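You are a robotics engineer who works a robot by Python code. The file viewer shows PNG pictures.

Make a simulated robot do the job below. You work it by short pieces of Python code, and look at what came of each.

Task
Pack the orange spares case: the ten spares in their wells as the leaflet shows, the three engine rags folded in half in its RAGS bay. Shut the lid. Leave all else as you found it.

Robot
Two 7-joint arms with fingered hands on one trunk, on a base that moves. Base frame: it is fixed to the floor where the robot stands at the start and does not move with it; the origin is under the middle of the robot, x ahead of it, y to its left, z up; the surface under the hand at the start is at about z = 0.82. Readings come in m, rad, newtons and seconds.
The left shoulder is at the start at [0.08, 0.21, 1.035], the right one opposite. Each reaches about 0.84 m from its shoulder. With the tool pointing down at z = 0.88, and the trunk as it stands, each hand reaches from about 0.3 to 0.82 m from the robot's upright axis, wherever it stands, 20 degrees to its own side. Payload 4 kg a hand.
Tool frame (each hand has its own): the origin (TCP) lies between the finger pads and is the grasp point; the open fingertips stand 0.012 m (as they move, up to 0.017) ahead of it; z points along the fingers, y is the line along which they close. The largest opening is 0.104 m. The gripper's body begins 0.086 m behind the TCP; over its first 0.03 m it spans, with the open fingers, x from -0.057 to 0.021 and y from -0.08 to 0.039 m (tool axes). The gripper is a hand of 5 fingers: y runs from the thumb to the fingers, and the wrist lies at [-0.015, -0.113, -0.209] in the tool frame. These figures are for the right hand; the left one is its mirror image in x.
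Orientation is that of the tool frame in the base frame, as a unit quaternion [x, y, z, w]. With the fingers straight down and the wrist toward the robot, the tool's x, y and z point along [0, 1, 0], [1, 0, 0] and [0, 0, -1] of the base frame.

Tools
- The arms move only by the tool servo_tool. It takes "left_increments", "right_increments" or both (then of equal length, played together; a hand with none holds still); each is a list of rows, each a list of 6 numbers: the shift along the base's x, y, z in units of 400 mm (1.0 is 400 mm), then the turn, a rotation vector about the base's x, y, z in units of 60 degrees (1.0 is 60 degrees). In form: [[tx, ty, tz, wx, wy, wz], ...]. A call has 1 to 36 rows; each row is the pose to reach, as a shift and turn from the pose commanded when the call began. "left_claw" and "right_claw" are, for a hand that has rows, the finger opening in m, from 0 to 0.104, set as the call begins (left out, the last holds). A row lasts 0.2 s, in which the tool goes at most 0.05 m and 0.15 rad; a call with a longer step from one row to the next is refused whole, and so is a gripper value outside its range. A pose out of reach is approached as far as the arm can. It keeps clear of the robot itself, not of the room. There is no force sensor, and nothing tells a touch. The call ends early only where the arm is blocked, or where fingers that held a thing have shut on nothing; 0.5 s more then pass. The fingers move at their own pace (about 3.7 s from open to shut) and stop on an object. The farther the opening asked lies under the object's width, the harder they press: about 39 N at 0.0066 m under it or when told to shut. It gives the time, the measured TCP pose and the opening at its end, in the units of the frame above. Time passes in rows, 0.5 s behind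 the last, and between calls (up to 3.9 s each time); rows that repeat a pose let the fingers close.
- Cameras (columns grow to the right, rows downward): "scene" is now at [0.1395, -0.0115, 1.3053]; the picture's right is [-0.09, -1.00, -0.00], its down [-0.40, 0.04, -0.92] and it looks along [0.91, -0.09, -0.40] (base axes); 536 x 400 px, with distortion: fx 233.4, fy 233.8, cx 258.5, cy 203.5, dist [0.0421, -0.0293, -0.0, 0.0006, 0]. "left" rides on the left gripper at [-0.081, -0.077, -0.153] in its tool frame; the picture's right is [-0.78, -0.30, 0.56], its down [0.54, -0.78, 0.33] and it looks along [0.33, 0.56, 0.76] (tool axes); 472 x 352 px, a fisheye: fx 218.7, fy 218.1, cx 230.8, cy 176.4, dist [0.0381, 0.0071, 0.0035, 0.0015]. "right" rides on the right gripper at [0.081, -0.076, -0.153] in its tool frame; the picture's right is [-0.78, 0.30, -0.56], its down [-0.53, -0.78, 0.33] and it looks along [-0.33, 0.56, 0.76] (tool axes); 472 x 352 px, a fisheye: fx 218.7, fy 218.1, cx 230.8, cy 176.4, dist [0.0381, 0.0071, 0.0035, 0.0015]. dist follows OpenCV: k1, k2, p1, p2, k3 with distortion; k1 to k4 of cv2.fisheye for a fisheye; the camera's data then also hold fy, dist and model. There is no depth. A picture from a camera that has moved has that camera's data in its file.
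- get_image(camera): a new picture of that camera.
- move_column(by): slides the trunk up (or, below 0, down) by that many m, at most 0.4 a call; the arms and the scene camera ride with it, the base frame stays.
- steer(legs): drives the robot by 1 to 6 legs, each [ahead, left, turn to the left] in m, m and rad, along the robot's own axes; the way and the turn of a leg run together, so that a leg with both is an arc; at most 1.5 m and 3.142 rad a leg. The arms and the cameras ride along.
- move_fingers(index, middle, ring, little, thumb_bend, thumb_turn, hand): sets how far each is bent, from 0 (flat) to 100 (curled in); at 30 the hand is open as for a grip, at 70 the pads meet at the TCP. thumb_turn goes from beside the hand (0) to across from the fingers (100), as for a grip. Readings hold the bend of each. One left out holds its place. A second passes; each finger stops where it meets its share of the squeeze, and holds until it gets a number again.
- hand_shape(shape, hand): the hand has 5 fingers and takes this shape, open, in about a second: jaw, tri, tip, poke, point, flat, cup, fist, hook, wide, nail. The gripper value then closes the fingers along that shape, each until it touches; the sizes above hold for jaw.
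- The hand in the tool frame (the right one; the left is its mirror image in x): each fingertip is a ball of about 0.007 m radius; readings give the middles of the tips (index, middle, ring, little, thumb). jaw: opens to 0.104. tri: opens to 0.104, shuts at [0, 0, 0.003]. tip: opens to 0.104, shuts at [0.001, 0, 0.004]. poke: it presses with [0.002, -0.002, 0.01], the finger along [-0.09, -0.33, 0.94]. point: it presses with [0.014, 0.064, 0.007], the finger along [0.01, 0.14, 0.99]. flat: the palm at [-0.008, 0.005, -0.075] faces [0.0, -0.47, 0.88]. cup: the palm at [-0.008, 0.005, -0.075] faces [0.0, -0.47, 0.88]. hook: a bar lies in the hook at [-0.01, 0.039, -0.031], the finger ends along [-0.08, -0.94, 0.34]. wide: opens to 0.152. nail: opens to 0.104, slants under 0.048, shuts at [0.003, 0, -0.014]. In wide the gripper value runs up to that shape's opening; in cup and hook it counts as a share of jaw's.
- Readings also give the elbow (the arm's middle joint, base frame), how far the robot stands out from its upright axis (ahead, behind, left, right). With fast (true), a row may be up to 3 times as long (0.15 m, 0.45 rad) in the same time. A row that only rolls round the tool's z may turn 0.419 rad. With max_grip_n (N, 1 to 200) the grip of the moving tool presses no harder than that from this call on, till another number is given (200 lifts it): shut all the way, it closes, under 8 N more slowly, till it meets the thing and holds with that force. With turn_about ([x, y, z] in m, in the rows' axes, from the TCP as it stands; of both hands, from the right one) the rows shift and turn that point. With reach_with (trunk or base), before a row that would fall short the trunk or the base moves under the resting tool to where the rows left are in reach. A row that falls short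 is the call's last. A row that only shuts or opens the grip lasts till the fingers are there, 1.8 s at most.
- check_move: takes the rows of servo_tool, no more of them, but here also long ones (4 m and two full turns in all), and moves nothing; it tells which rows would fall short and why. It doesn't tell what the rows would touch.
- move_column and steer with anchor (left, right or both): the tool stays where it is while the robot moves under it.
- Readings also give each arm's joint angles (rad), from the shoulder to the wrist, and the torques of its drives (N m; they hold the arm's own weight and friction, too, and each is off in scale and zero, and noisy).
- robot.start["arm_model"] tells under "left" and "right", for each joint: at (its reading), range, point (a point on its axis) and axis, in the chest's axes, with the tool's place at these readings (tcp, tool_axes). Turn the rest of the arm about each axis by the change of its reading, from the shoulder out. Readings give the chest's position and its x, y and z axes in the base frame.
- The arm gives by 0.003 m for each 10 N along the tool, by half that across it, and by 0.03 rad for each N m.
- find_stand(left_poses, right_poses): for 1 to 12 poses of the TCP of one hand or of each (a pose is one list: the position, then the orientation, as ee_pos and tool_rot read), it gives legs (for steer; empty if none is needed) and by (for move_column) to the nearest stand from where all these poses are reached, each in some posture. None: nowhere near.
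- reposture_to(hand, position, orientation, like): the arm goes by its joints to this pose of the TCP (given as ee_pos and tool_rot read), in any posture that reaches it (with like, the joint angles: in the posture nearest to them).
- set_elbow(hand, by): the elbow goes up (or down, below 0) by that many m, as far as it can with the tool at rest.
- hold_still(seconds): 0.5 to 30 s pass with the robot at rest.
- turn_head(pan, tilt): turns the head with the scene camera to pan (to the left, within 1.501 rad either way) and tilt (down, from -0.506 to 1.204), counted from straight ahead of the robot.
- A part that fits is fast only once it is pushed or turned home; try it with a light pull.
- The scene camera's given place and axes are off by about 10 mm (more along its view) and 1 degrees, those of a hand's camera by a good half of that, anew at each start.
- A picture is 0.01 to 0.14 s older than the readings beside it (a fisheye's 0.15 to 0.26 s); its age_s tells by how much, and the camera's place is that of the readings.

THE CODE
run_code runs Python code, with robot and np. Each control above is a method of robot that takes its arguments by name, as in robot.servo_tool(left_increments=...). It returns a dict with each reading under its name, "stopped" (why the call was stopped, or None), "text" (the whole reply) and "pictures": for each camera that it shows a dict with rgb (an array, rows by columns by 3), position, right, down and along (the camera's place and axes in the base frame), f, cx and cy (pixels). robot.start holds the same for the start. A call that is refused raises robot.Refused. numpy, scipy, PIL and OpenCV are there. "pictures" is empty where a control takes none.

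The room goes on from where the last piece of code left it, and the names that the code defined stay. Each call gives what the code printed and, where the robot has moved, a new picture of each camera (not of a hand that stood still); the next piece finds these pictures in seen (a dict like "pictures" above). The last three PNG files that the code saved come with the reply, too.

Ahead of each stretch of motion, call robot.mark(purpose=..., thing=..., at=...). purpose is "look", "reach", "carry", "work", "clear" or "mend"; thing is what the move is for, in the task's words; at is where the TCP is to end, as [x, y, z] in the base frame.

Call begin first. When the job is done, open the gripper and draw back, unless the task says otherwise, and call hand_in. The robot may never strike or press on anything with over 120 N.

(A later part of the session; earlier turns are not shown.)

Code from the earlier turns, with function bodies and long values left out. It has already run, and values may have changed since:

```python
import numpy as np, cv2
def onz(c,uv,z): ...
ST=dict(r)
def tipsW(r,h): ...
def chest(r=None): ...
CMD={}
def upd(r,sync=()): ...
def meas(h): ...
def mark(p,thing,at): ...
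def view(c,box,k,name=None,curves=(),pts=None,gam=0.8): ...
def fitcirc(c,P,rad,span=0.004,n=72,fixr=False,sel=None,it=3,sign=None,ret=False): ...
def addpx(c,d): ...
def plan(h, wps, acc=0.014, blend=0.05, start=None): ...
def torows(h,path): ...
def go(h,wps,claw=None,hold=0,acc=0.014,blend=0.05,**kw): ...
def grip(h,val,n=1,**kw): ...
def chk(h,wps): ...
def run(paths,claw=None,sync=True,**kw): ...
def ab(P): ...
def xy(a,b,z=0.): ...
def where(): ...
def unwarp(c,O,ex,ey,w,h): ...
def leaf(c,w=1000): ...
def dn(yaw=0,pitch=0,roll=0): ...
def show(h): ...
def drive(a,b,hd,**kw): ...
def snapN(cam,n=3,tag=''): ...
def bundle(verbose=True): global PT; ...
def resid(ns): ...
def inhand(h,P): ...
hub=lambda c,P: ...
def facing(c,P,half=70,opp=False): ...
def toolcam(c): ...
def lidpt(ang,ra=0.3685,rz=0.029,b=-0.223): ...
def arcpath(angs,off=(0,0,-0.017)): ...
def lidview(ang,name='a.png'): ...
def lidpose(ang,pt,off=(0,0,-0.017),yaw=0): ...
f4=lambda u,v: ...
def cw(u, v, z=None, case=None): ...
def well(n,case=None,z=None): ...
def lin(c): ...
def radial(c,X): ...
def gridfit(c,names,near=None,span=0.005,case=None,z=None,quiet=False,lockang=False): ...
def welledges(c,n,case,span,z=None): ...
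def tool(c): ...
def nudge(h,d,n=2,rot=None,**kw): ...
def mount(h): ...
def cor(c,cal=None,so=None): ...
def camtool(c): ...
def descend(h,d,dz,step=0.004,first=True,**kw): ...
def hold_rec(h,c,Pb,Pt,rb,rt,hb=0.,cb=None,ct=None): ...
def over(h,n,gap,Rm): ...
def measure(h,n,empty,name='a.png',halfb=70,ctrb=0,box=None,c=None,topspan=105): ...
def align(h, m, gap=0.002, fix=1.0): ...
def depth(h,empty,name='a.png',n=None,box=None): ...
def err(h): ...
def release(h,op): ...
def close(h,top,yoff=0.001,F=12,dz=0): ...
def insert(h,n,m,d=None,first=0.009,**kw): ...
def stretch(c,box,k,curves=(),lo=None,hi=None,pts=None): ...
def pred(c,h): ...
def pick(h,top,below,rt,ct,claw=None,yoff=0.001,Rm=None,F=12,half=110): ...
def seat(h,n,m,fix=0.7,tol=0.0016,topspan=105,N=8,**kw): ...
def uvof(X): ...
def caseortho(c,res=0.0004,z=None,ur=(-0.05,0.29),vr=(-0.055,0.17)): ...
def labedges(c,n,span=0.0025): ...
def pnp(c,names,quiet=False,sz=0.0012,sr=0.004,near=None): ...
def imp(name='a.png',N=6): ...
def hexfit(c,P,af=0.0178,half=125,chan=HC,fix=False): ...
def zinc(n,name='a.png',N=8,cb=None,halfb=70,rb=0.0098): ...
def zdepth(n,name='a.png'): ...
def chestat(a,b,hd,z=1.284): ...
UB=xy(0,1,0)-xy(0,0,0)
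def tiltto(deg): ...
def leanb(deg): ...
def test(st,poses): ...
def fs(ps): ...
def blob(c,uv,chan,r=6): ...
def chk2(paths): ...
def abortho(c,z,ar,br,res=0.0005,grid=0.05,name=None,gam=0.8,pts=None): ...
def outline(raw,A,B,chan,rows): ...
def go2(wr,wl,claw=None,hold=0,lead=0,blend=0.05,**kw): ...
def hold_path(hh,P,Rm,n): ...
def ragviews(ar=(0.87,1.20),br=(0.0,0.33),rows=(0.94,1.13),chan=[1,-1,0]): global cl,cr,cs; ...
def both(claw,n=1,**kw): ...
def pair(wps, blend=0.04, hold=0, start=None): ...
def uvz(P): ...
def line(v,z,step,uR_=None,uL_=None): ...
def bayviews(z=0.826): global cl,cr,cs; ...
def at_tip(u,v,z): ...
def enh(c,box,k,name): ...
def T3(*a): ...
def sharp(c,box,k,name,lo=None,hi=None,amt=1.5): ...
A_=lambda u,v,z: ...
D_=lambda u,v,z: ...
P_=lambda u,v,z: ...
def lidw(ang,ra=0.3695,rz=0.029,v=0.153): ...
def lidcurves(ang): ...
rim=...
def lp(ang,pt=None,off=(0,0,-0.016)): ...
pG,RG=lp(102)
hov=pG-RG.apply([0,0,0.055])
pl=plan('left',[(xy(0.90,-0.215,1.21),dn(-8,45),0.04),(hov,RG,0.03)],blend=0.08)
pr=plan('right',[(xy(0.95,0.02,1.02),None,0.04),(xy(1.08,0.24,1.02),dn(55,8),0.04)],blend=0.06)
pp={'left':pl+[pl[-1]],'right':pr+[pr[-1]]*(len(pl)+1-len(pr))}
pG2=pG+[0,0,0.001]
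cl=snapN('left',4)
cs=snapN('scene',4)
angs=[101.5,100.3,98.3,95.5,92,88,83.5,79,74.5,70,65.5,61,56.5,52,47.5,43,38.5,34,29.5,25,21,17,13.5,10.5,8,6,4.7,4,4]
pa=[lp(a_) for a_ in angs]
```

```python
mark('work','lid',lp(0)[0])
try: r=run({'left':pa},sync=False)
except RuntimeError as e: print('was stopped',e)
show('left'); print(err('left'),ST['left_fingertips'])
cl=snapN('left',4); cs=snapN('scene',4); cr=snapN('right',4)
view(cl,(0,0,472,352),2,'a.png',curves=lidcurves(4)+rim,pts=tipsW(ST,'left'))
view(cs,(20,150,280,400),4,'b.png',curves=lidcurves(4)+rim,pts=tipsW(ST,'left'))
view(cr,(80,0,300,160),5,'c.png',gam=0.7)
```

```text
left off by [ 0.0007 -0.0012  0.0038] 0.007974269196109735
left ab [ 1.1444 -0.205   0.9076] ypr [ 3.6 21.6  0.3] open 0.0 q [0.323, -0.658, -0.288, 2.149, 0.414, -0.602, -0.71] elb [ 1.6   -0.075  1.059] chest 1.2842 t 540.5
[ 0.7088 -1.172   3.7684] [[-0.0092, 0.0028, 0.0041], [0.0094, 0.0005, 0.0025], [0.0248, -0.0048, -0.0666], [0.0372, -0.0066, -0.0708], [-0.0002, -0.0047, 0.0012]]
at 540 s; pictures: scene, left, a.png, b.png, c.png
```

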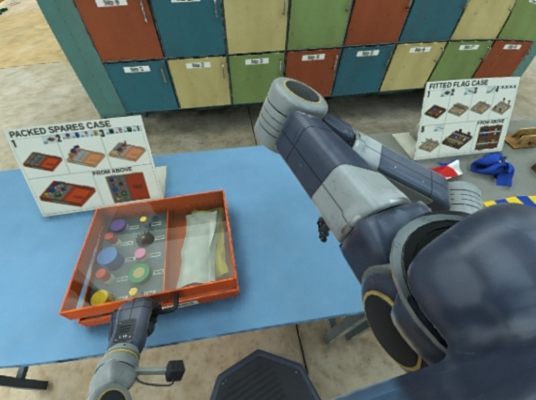

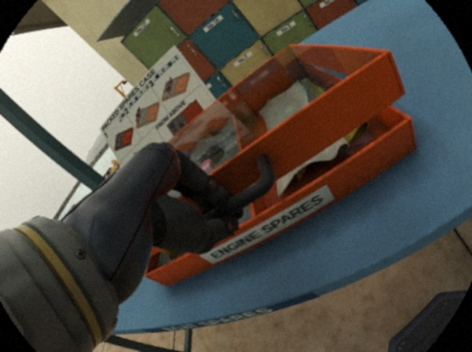

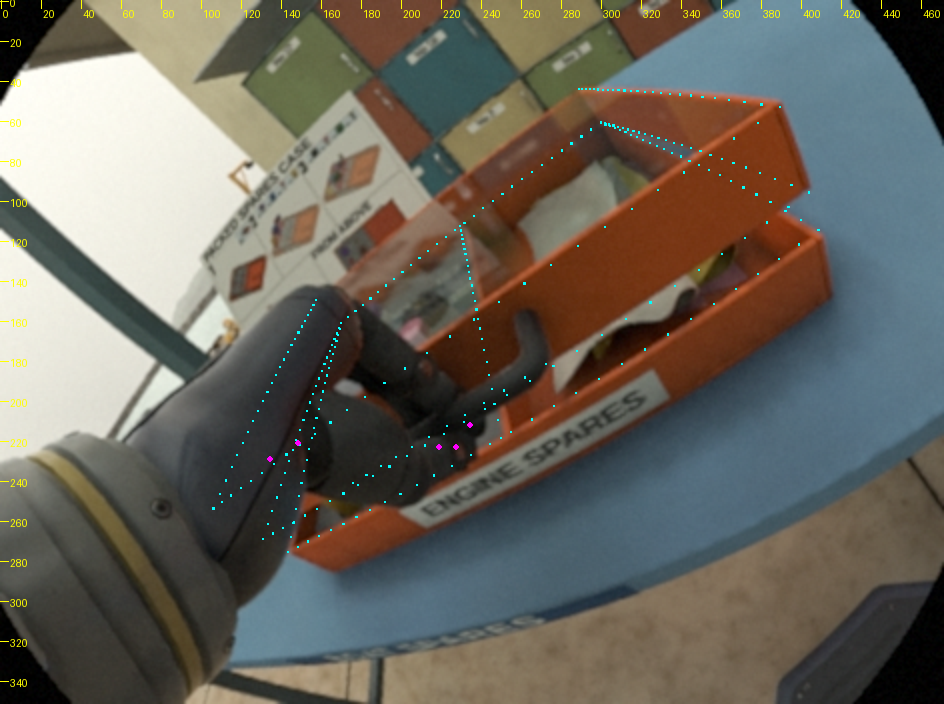

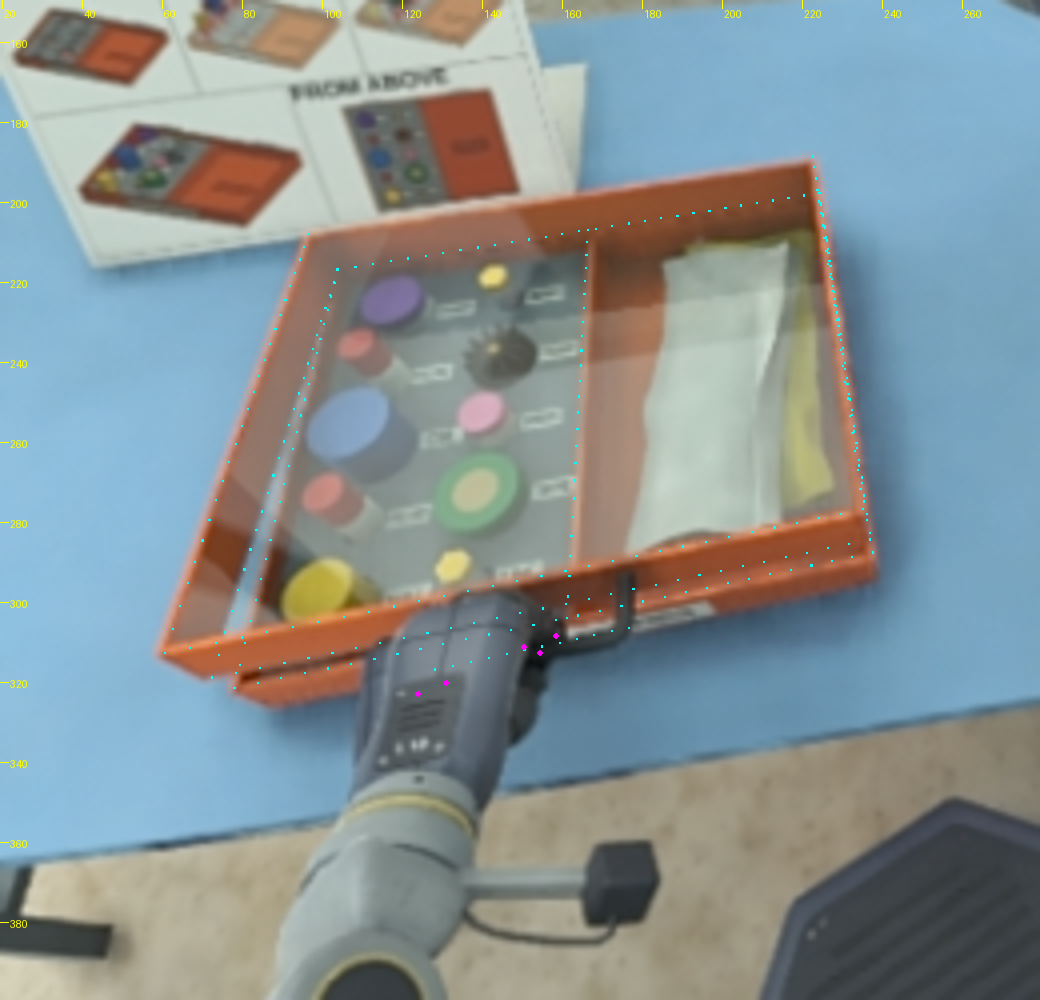

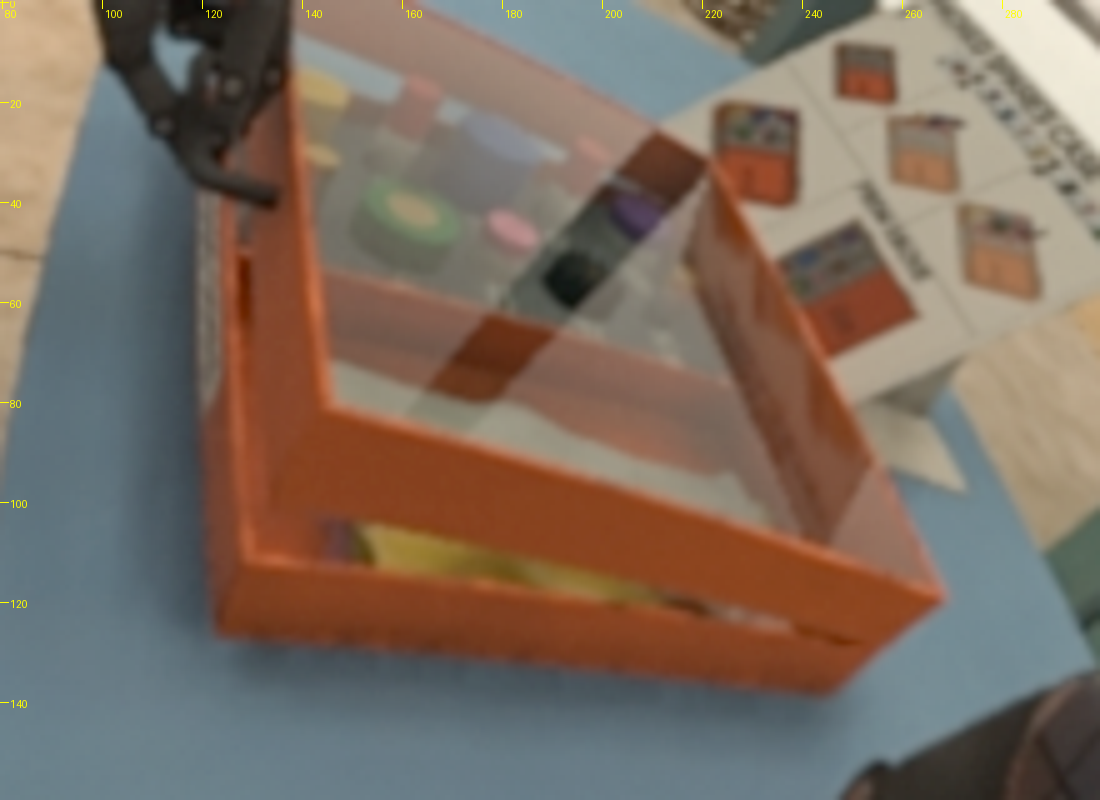

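```python
print(ST['left_joint torques'])
pa=[lp(a_) for a_ in (3.2,2.2,1.3,0.6,0.1,-0.3,-0.3)]; chk2({'left':pa})
try: r=run({'left':pa},sync=False)
except RuntimeError as e: print('was stopped',e)
print(r['text'][:300])
show('left'); print(err('left'),ST['left_fingertips'],ST['left_joint torques'])
cl=snapN('left',4); cs=snapN('scene',4); cr=snapN('right',4)
view(cl,(100,20,472,320),3,'a.png',gam=0.7)
view(cs,(40,170,260,350),4,'b.png',curves=lidcurves(0)+rim)
view(cr,(80,0,300,160),5,'c.png',gam=0.7)
```

```text
[-1.02, -1.48, -0.74, 6.17, 0.83, 0.88, -0.32]
every row is in reach
left off by [ 0.0005 -0.0006  0.0067] 0.010027188012630323
time_s: 541.9
left_ee_pos: [1.1644, -0.056, 0.8827]
left_tool_rot: [0.758, -0.628, -0.111, 0.138]
left_opening: 0.0
left_shape: tri
left_bend: [71.0, 72.0, 100.0, 100.0, 71.0, 100.0]
left_fingertips: [[-0.0076, 0.002, 0.0038], [0.0094, 0.0005, 0.0025], [0.0248, -0.0048, -0.0666], [0.0372, -0.0066, -
left ab [ 1.1477 -0.2042  0.8827] ypr [ 3.3 20.4  0.3] open 0.0 q [0.312, -0.653, -0.269, 2.079, 0.457, -0.565, -0.759] elb [ 1.599 -0.077  1.057] chest 1.2839 t 541.9
[ 0.5352 -0.6166  6.682 ] [[-0.0076, 0.002, 0.0038], [0.0094, 0.0005, 0.0025], [0.0248, -0.0048, -0.0666], [0.0372, -0.0066, -0.0708], [-0.0003, -0.0041, 0.0019]] [-1.05, -2.38, -0.81, 3.62, 0.48, 0.18, -0.3]
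at 542 s; pictures: scene, left, a.png, b.png, c.png
```

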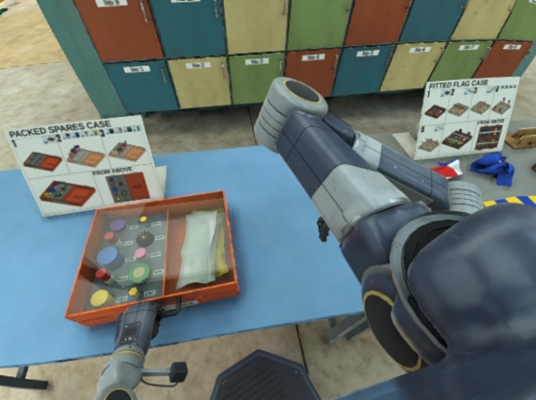

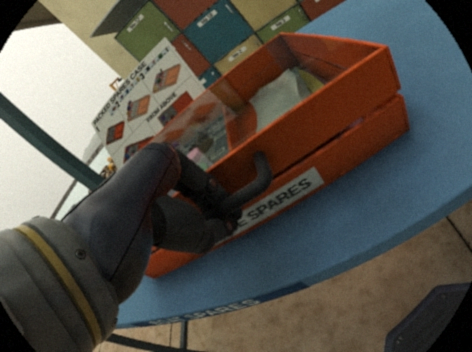

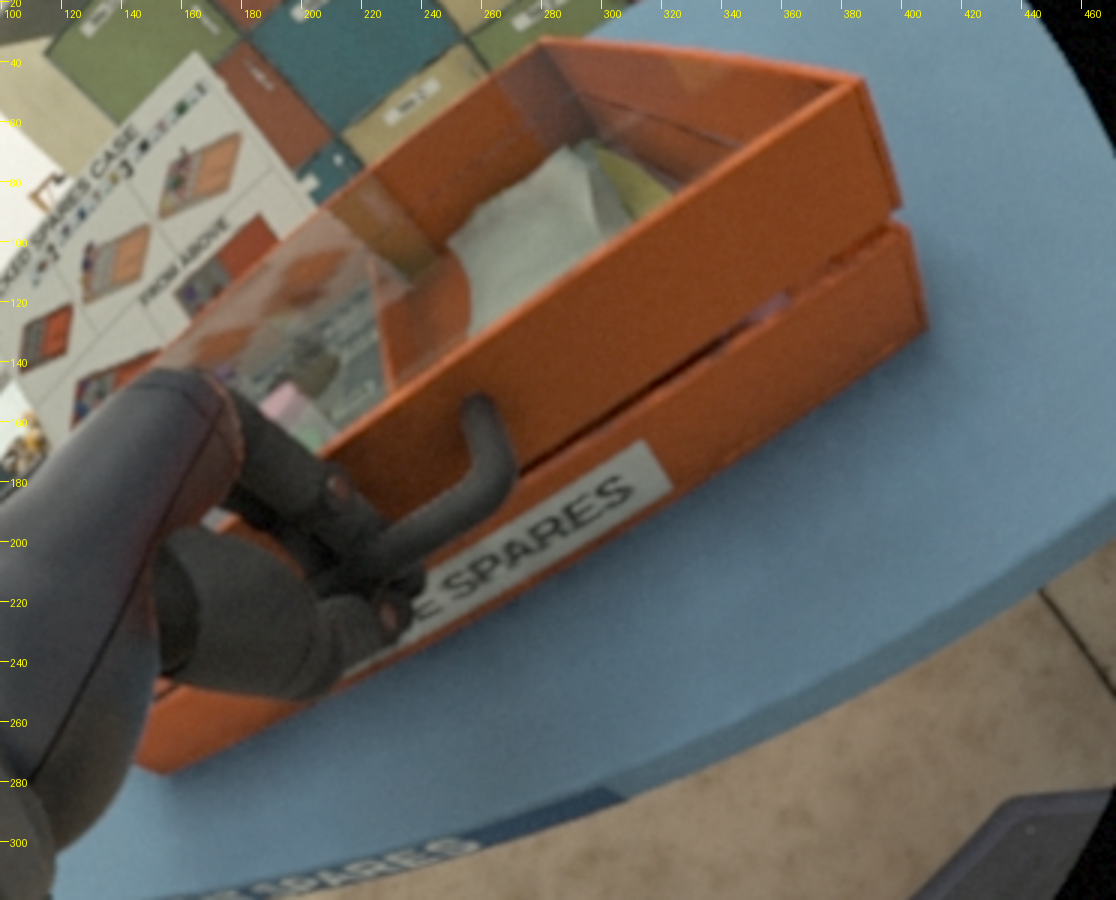

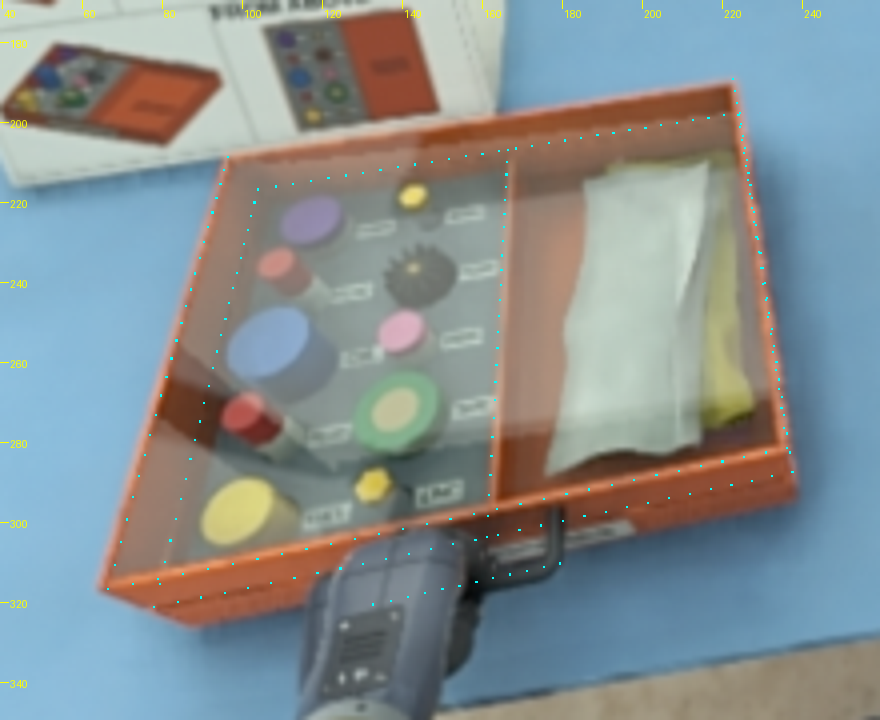

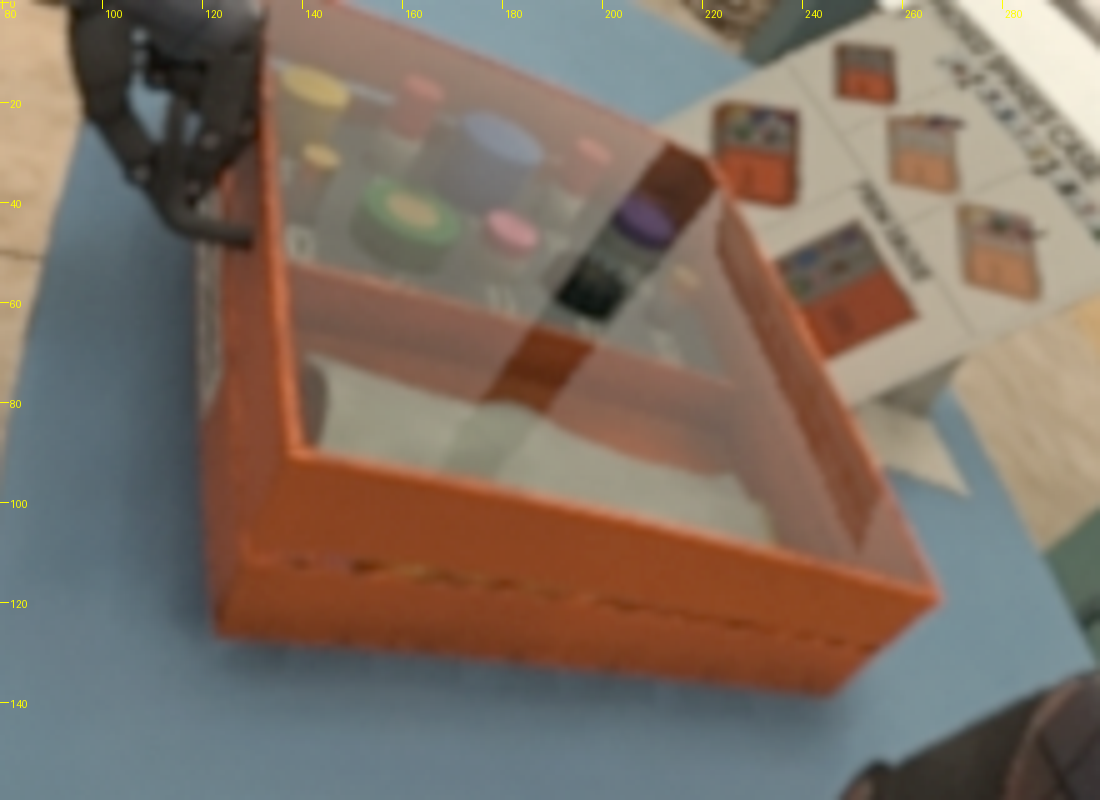

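```python
def onu(c,uv,u):
    A=onz(cor(c),uv,0.85); B=onz(cor(c),uv,0.90); A=np.ravel(A); B=np.ravel(B); ua=uvof(A[None])[0,0]; ub=uvof(B[None])[0,0]; t=(u-ua)/(ub-ua); P=A+(B-A)*t
    return np.r_[uvof(P[None])[0],P[2]].round(4)
for nm,uv in [('lid top',(387.5,45.5)),('lid bottom',(400,88.5)),('rim',(403,96)),('base bottom',(408.7,128))]: print(nm,onu(cl,uv,0.282))
T3((cl,(387,45.5)),(cr,(137.3,90.5)),(cs,(236,281.5)))
T3((cl,(281.5,32)),(cr,(267.5,119.5)),(cs,(223,190)))
print(uvz(meas('left')[0]+meas('left')[1].apply([0,0,-0.016])))
view(cl,(320,30,420,140),9,'a.png',curves=lidcurves(0)+rim,gam=0.8)
print(r['text'])
```

```text
lid top [0.282  0.3571 0.9147]
lid bottom [0.282  0.3569 0.8689]
rim [0.282  0.3583 0.859 ]
base bottom [0.282  0.3574 0.8161]
[[0.283 0.356 0.914]] [array([0.4, 1. ]), array([-0.3, -0.5]), array([ 0.3, -0.5])]
[[-0.045  0.359  0.907]] [array([0.1, 0.9]), array([ 0.1, -0.9]), array([ 0.7, -0.2])]
[[0.319 0.152 0.898]]
time_s: 541.9
left_ee_pos: [1.1644, -0.056, 0.8827]
left_tool_rot: [0.758, -0.628, -0.111, 0.138]
left_opening: 0.0
left_shape: tri
left_bend: [71.0, 72.0, 100.0, 100.0, 71.0, 100.0]
left_fingertips: [[-0.0076, 0.002, 0.0038], [0.0094, 0.0005, 0.0025], [0.0248, -0.0048, -0.0666], [0.0372, -0.0066, -0.0708], [-0.0003, -0.0041, 0.0019]]
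left_joint angles: [0.312, -0.653, -0.269, 2.079, 0.457, -0.565, -0.759]
left_joint torques: [-1.05, -2.38, -0.81, 3.62, 0.48, 0.18, -0.3]
left_elbow: [1.596, 0.128, 1.057]
right_ee_pos: [1.0404, 0.3768, 1.0204]
right_tool_rot: [0.969, -0.237, -0.016, 0.067]
right_opening: 0.0307
right_shape: jaw
right_bend: [59.0, 59.0, 58.0, 59.0, 58.0, 100.0]
right_fingertips: [[0.0063, 0.022, 0.0046], [-0.0109, 0.0226, 0.0042], [-0.027, 0.0229, 0.0014], [-0.0422, 0.0241, -0.0125], [-0.0004, -0.023, 0.0028]]
right_joint angles: [0.171, 1.625, 1.95, 2.211, -1.276, -2.014, -3.0]
right_joint torques: [0.02, 6.47, -1.76, 1.13, 0.04, -0.77, -0.08]
right_elbow: [0.98, 0.249, 1.307]
left joints allow a turn about the tool's z of: [2.094, 0.0]
trunk travel left (down, up): [-0.659, 0.181]
robot x, y, heading: [1.4264, 0.2122, -2.652]
stands out: [0.45, 0.27, 0.29, 0.48]
chest position: [1.425, 0.2118, 1.2839]
chest axes: [[-0.8822, -0.4708, -0.0018], [0.4708, -0.8822, 0.0004], [-0.0018, -0.0005, 1.0]]
head pan, tilt: [-0.497, 0.899]
at 542 s; pictures: a.png
```

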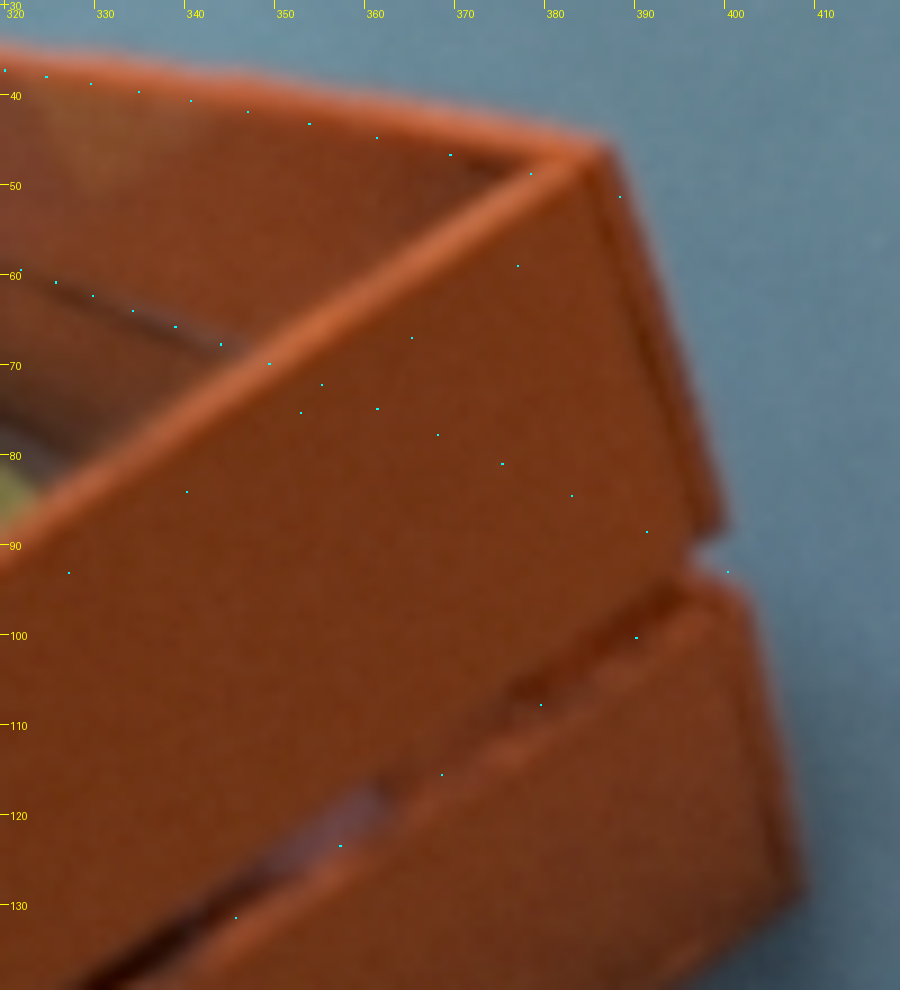

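```python
p0,R0=lp(-0.3)
pa=[(p0+[0,0,-d],R0) for d in (0.002,0.004,0.006,0.006,0.006)]
try: r=run({'left':pa},sync=False)
except RuntimeError as e: print('was stopped',e)
show('left'); print(err('left'),ST['left_fingertips'],ST['left_joint torques'])
cl=snapN('left',4); cs=snapN('scene',4); cr=snapN('right',4)
view(cl,(100,20,472,320),3,'a.png',gam=0.7)
view(cl,(320,30,420,140),9,'b.png',curves=lidcurves(0)+rim,gam=0.8)
view(cr,(80,0,300,160),5,'c.png',gam=0.7)
```

```text
left off by [ 0.0009 -0.0005  0.0056] 0.008399620198969554
left ab [ 1.1481 -0.2041  0.8756] ypr [ 3.2 20.3  0.2] open 0.0 q [0.298, -0.648, -0.255, 2.056, 0.476, -0.546, -0.768] elb [ 1.601 -0.08   1.056] chest 1.2839 t 543.0
[ 0.9352 -0.5166  5.582 ] [[-0.0076, 0.002, 0.0038], [0.0094, 0.0005, 0.0025], [0.0248, -0.0048, -0.0666], [0.0372, -0.0066, -0.0708], [-0.0003, -0.0041, 0.0019]] [-0.08, -2.2, -0.11, 3.39, 0.15, 0.17, -0.25]
at 543 s; pictures: scene, left, a.png, b.png, c.png
```

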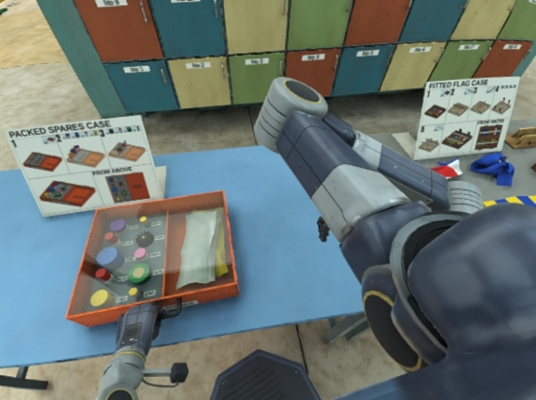

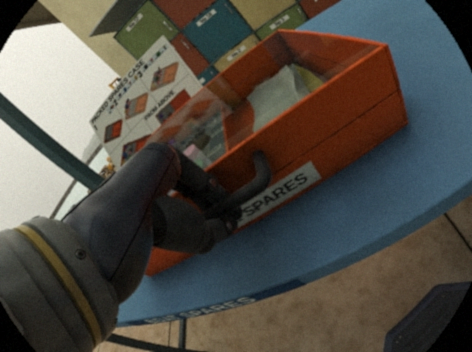

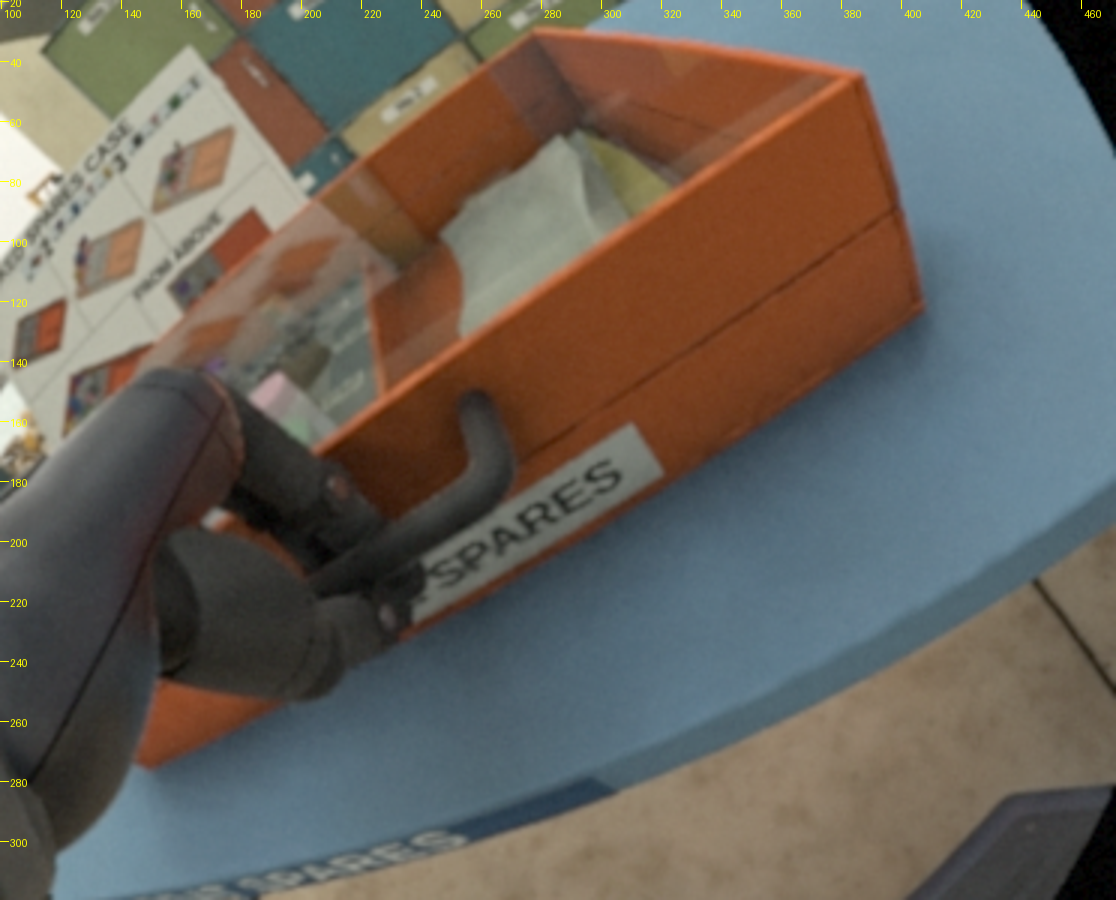

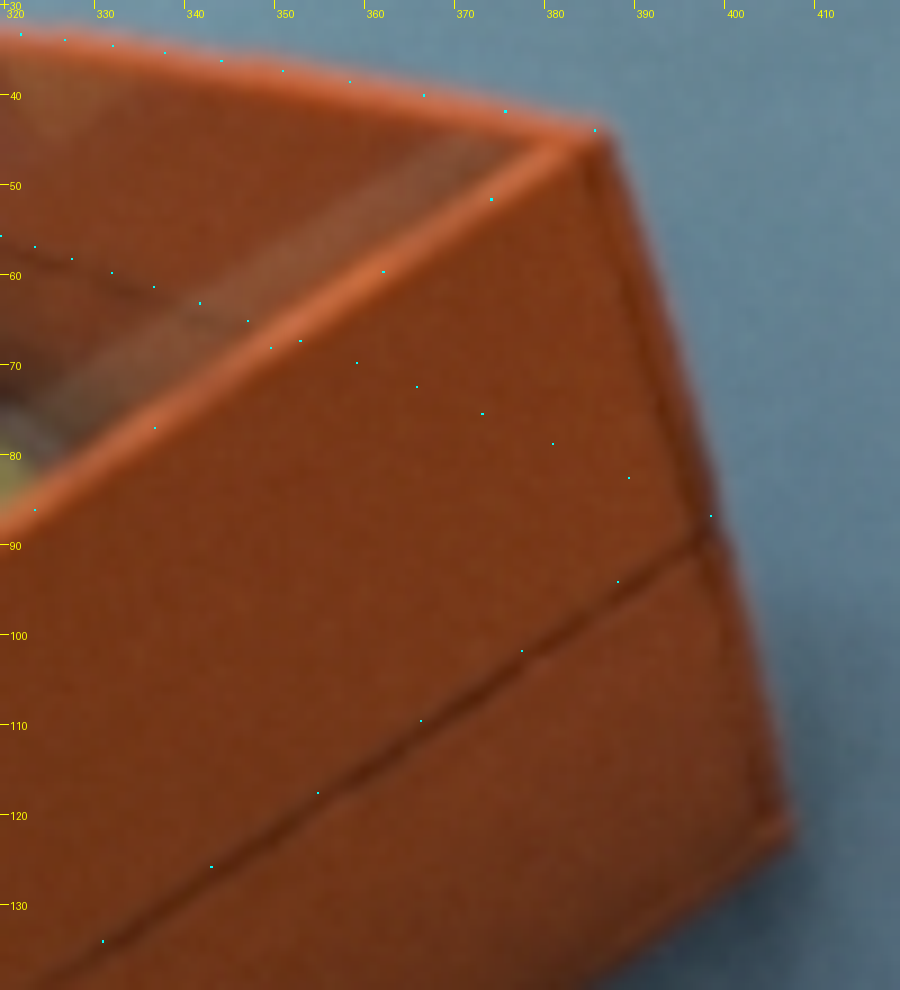

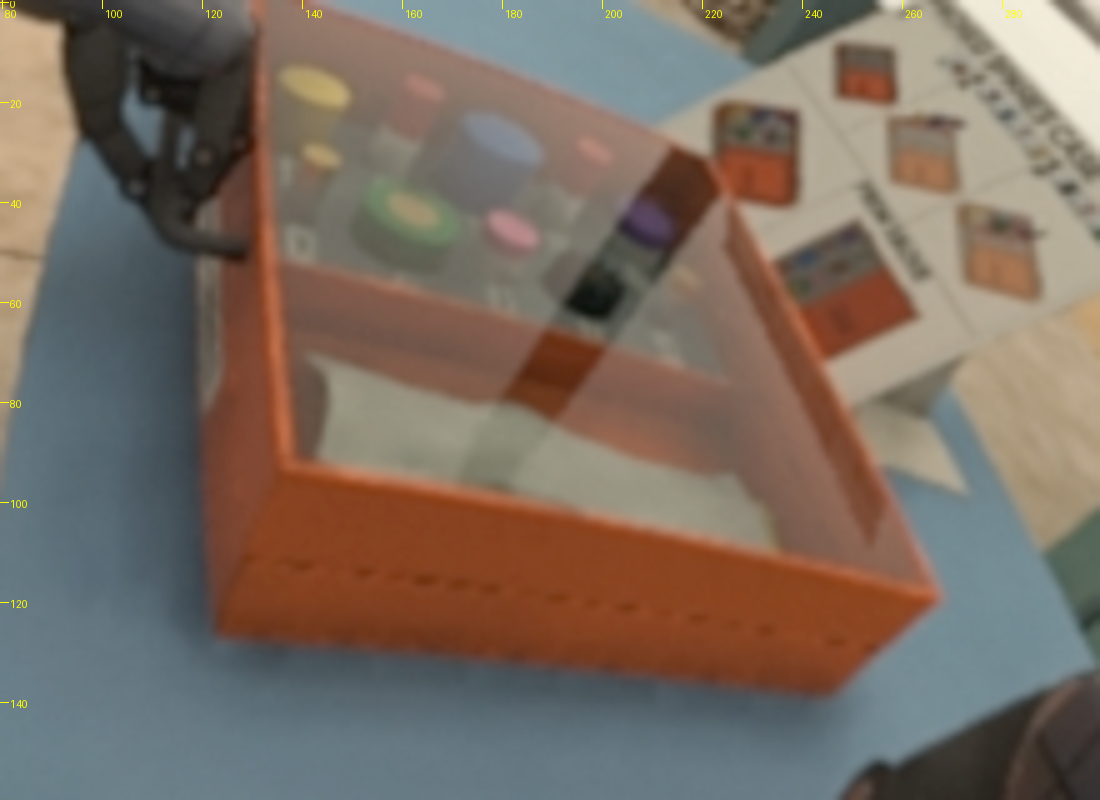

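```python
pa=[(p0+[0,0,-d],R0) for d in (0.008,0.0095,0.0095)]
try: r=run({'left':pa},sync=False)
except RuntimeError as e: print('was stopped',e)
show('left'); print(err('left'),ST['left_fingertips'],ST['left_joint torques'])
cl=snapN('left',4)
view(cl,(320,30,420,140),9,'b.png',curves=lidcurves(0)+rim,gam=0.8)
```

```text
left off by [ 0.0009 -0.0013  0.0056] 0.008125957323428941
left ab [ 1.148  -0.2049  0.8721] ypr [ 3.3 20.3  0.2] open 0.0 q [0.293, -0.644, -0.25, 2.046, 0.483, -0.538, -0.773] elb [ 1.601 -0.081  1.056] chest 1.2839 t 544.1
[ 0.9352 -1.3166  5.582 ] [[-0.0096, 0.0028, 0.0031], [0.0094, 0.0005, 0.0025], [0.0248, -0.0048, -0.0666], [0.0372, -0.0066, -0.0708], [-0.0008, -0.0016, 0.0016]] [-0.48, -2.96, -0.07, 4.01, 0.28, 0.1, -0.3]
at 544 s; pictures: scene, left, b.png
```

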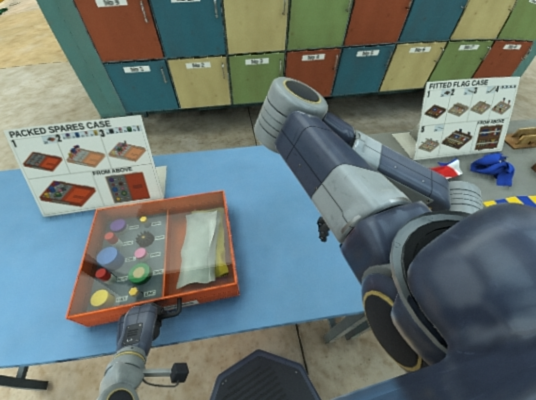

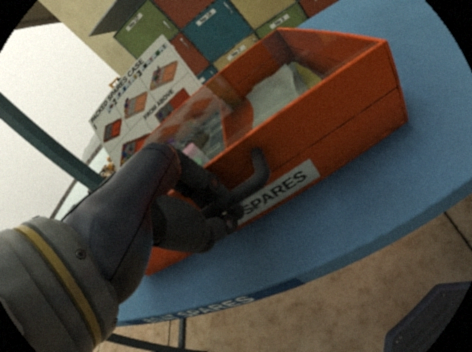

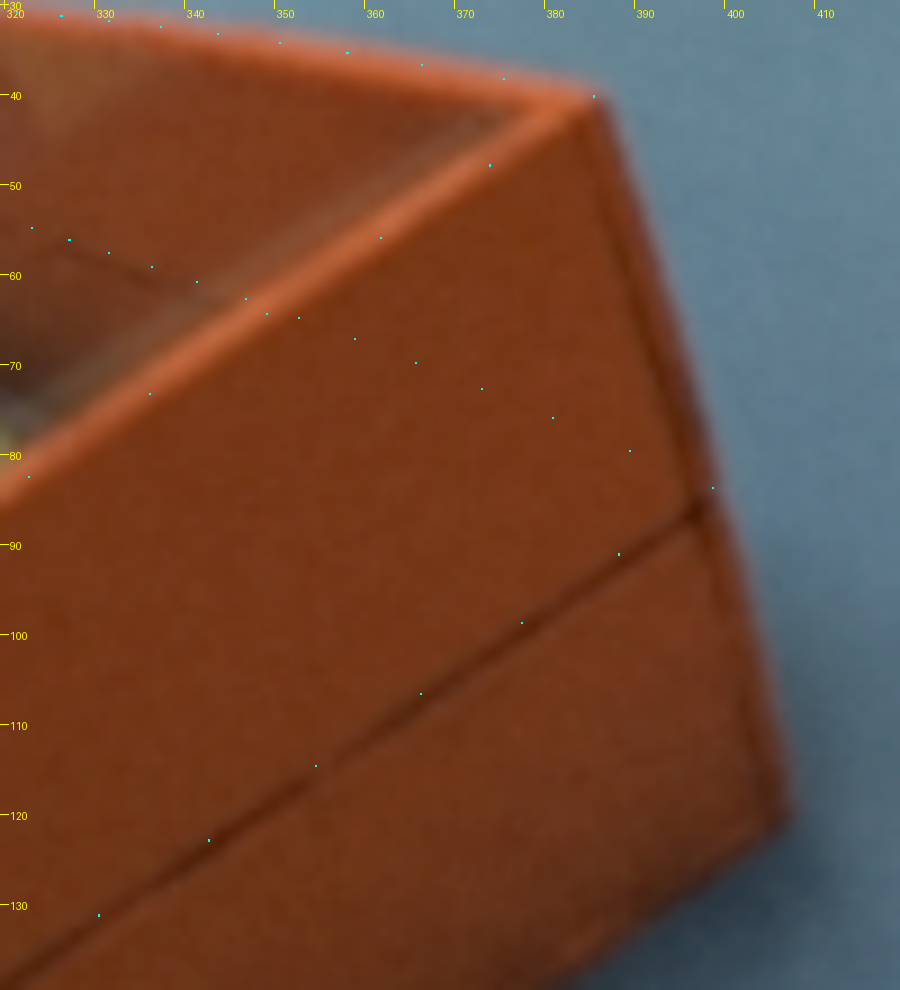

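```python
pE=p0+[0,0,-0.006]; zt=R0.apply([0,0,1]); END=xy(1.15,-0.50,1.05)
mark('clear','lid handle',END)
pa=[(p0+[0,0,-0.008],R0)]+[(pE,R0)]*5+[(pE-zt*d,R0) for d in (0.004,0.011,0.02,0.031,0.043,0.055)]
chk2({'left':pa})
pl=plan('left',[(pE-zt*0.06+[0,0,0.04]-0.03*UB,None,0.03),(END,dn(-10,12),0.04)],start=pa[-1]); chk2({'left':pa+pl})
try: r=run({'left':pa},{'left':0.018},sync=False)
except RuntimeError as e: print('was stopped',e)
show('left'); print(err('left'),ST['left_fingertips'])
cl=snapN('left',3); cr=snapN('right',3)
view(cl,(100,20,472,340),3,'a.png',gam=0.7); view(cr,(80,0,300,160),5,'c.png',gam=0.7)
```

```text
every row is in reach
every row is in reach
left ab [ 1.1659 -0.2025  0.9217] ypr [ 3.3 20.1  0.2] open 0.0182 q [0.307, -0.726, -0.255, 2.238, 0.414, -0.654, -0.716] elb [ 1.613 -0.067  1.072] chest 1.2839 t 547.6
[-0.0556 -0.1306 -0.0329] [[-0.0092, 0.016, 0.0041], [0.0089, 0.0163, 0.0036], [0.0246, -0.0073, -0.0558], [0.0371, -0.0082, -0.0618], [0.0002, -0.0172, 0.0028]]
at 548 s; pictures: scene, left, a.png, c.png
```

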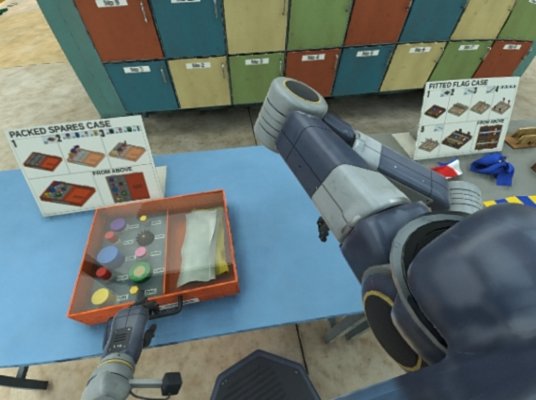

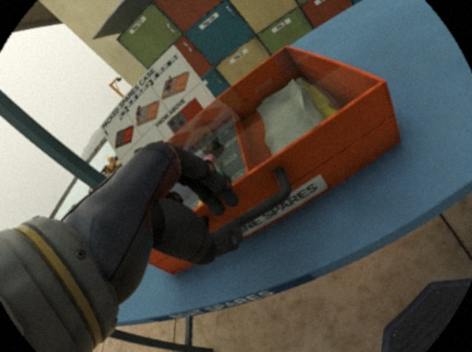

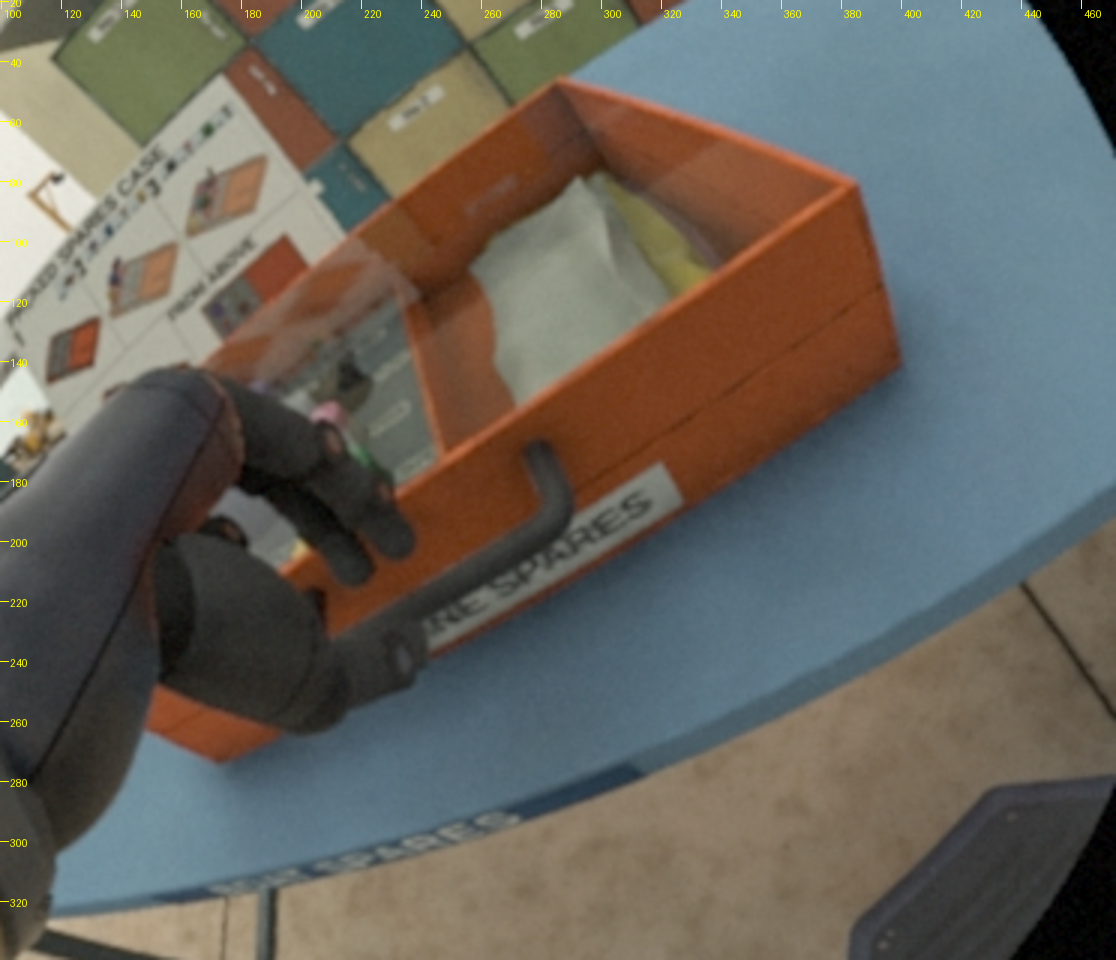

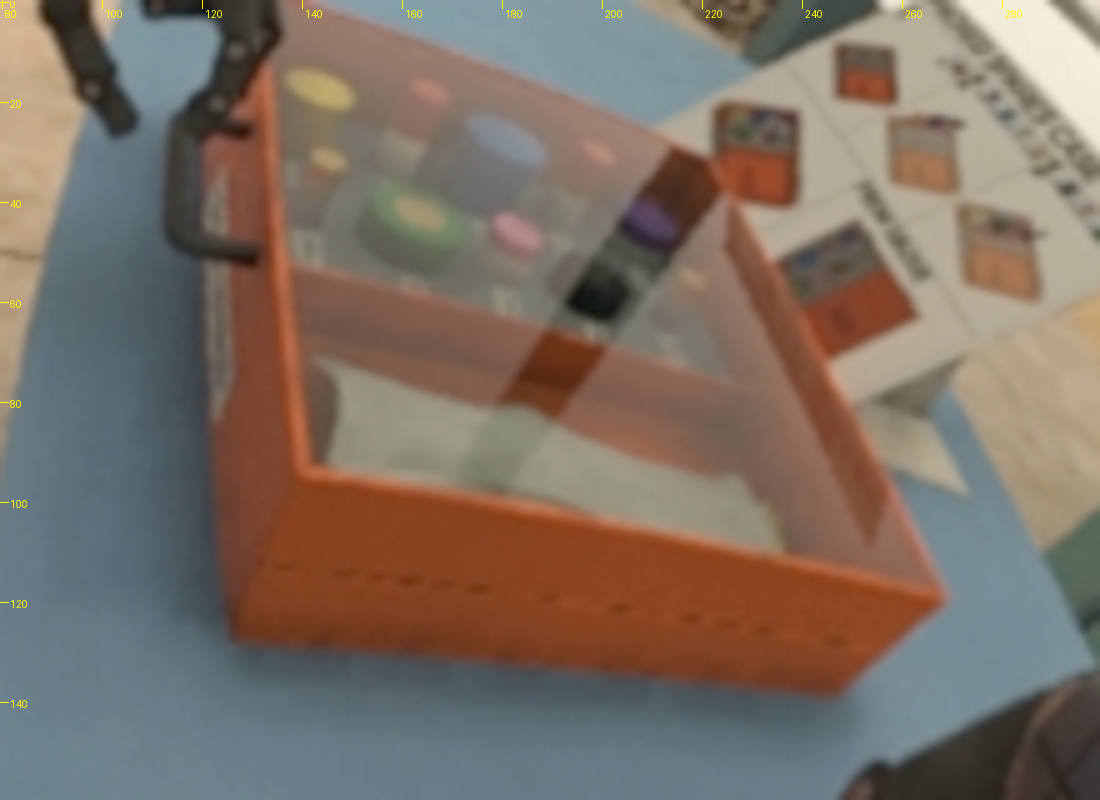

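```python
mark('clear','hands clear of the case',END)
pl=plan('left',[(CMD['left'][0]+[0,0,0.05]-0.04*UB,None,0.03),(END,dn(-10,12),0.035)])
pl=pl+[pl[-1]]*2
try: r=run({'left':pl,'right':[CMD['right']]*len(pl)},{'left':0.09,'right':0.09},sync=False)
except RuntimeError as e: print('was stopped',e)
show('left'); show('right')
cs=snapN('scene',6); cl=snapN('left',4); cr=snapN('right',4)
view(cs,(0,100,270,350),4,'a.png'); view(cl,(200,0,472,352),3,'b.png',gam=0.7); view(cr,(80,0,300,160),5,'c.png',gam=0.7)
for uv in [(68,317),(236.5,283),(223,190),(96,209)]: print(uvz(onz(cor(cs),uv,0.909)), ab(onz(cor(cs),uv,0.909)))
```

```text
left ab [ 1.1499 -0.5002  1.0502] ypr [-10.1  12.3  -0.1] open 0.0912 q [0.632, 0.618, 0.258, 1.658, 0.761, -1.951, -0.99] elb [ 1.351 -0.326  1.028] chest 1.2836 t 551.1
right ab [1.0805 0.2403 1.0208] ypr [55.2  7.9  0. ] open 0.0915 q [0.175, 1.625, 1.948, 2.213, -1.279, -2.018, -3.004] elb [1.003 0.122 1.307] chest 1.2836 t 551.1
[[ 0.283 -0.048  0.909]] [[ 1.1297 -0.4057  0.909 ]]
[[0.286 0.355 0.909]] [[ 1.1079 -0.0033  0.909 ]]
[[-0.043  0.356  0.909]] [[ 0.7801 -0.0229  0.909 ]]
[[-0.045 -0.052  0.909]] [[ 0.8025 -0.4304  0.909 ]]
at 551 s; pictures: scene, right, left, a.png, b.png, c.png
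```

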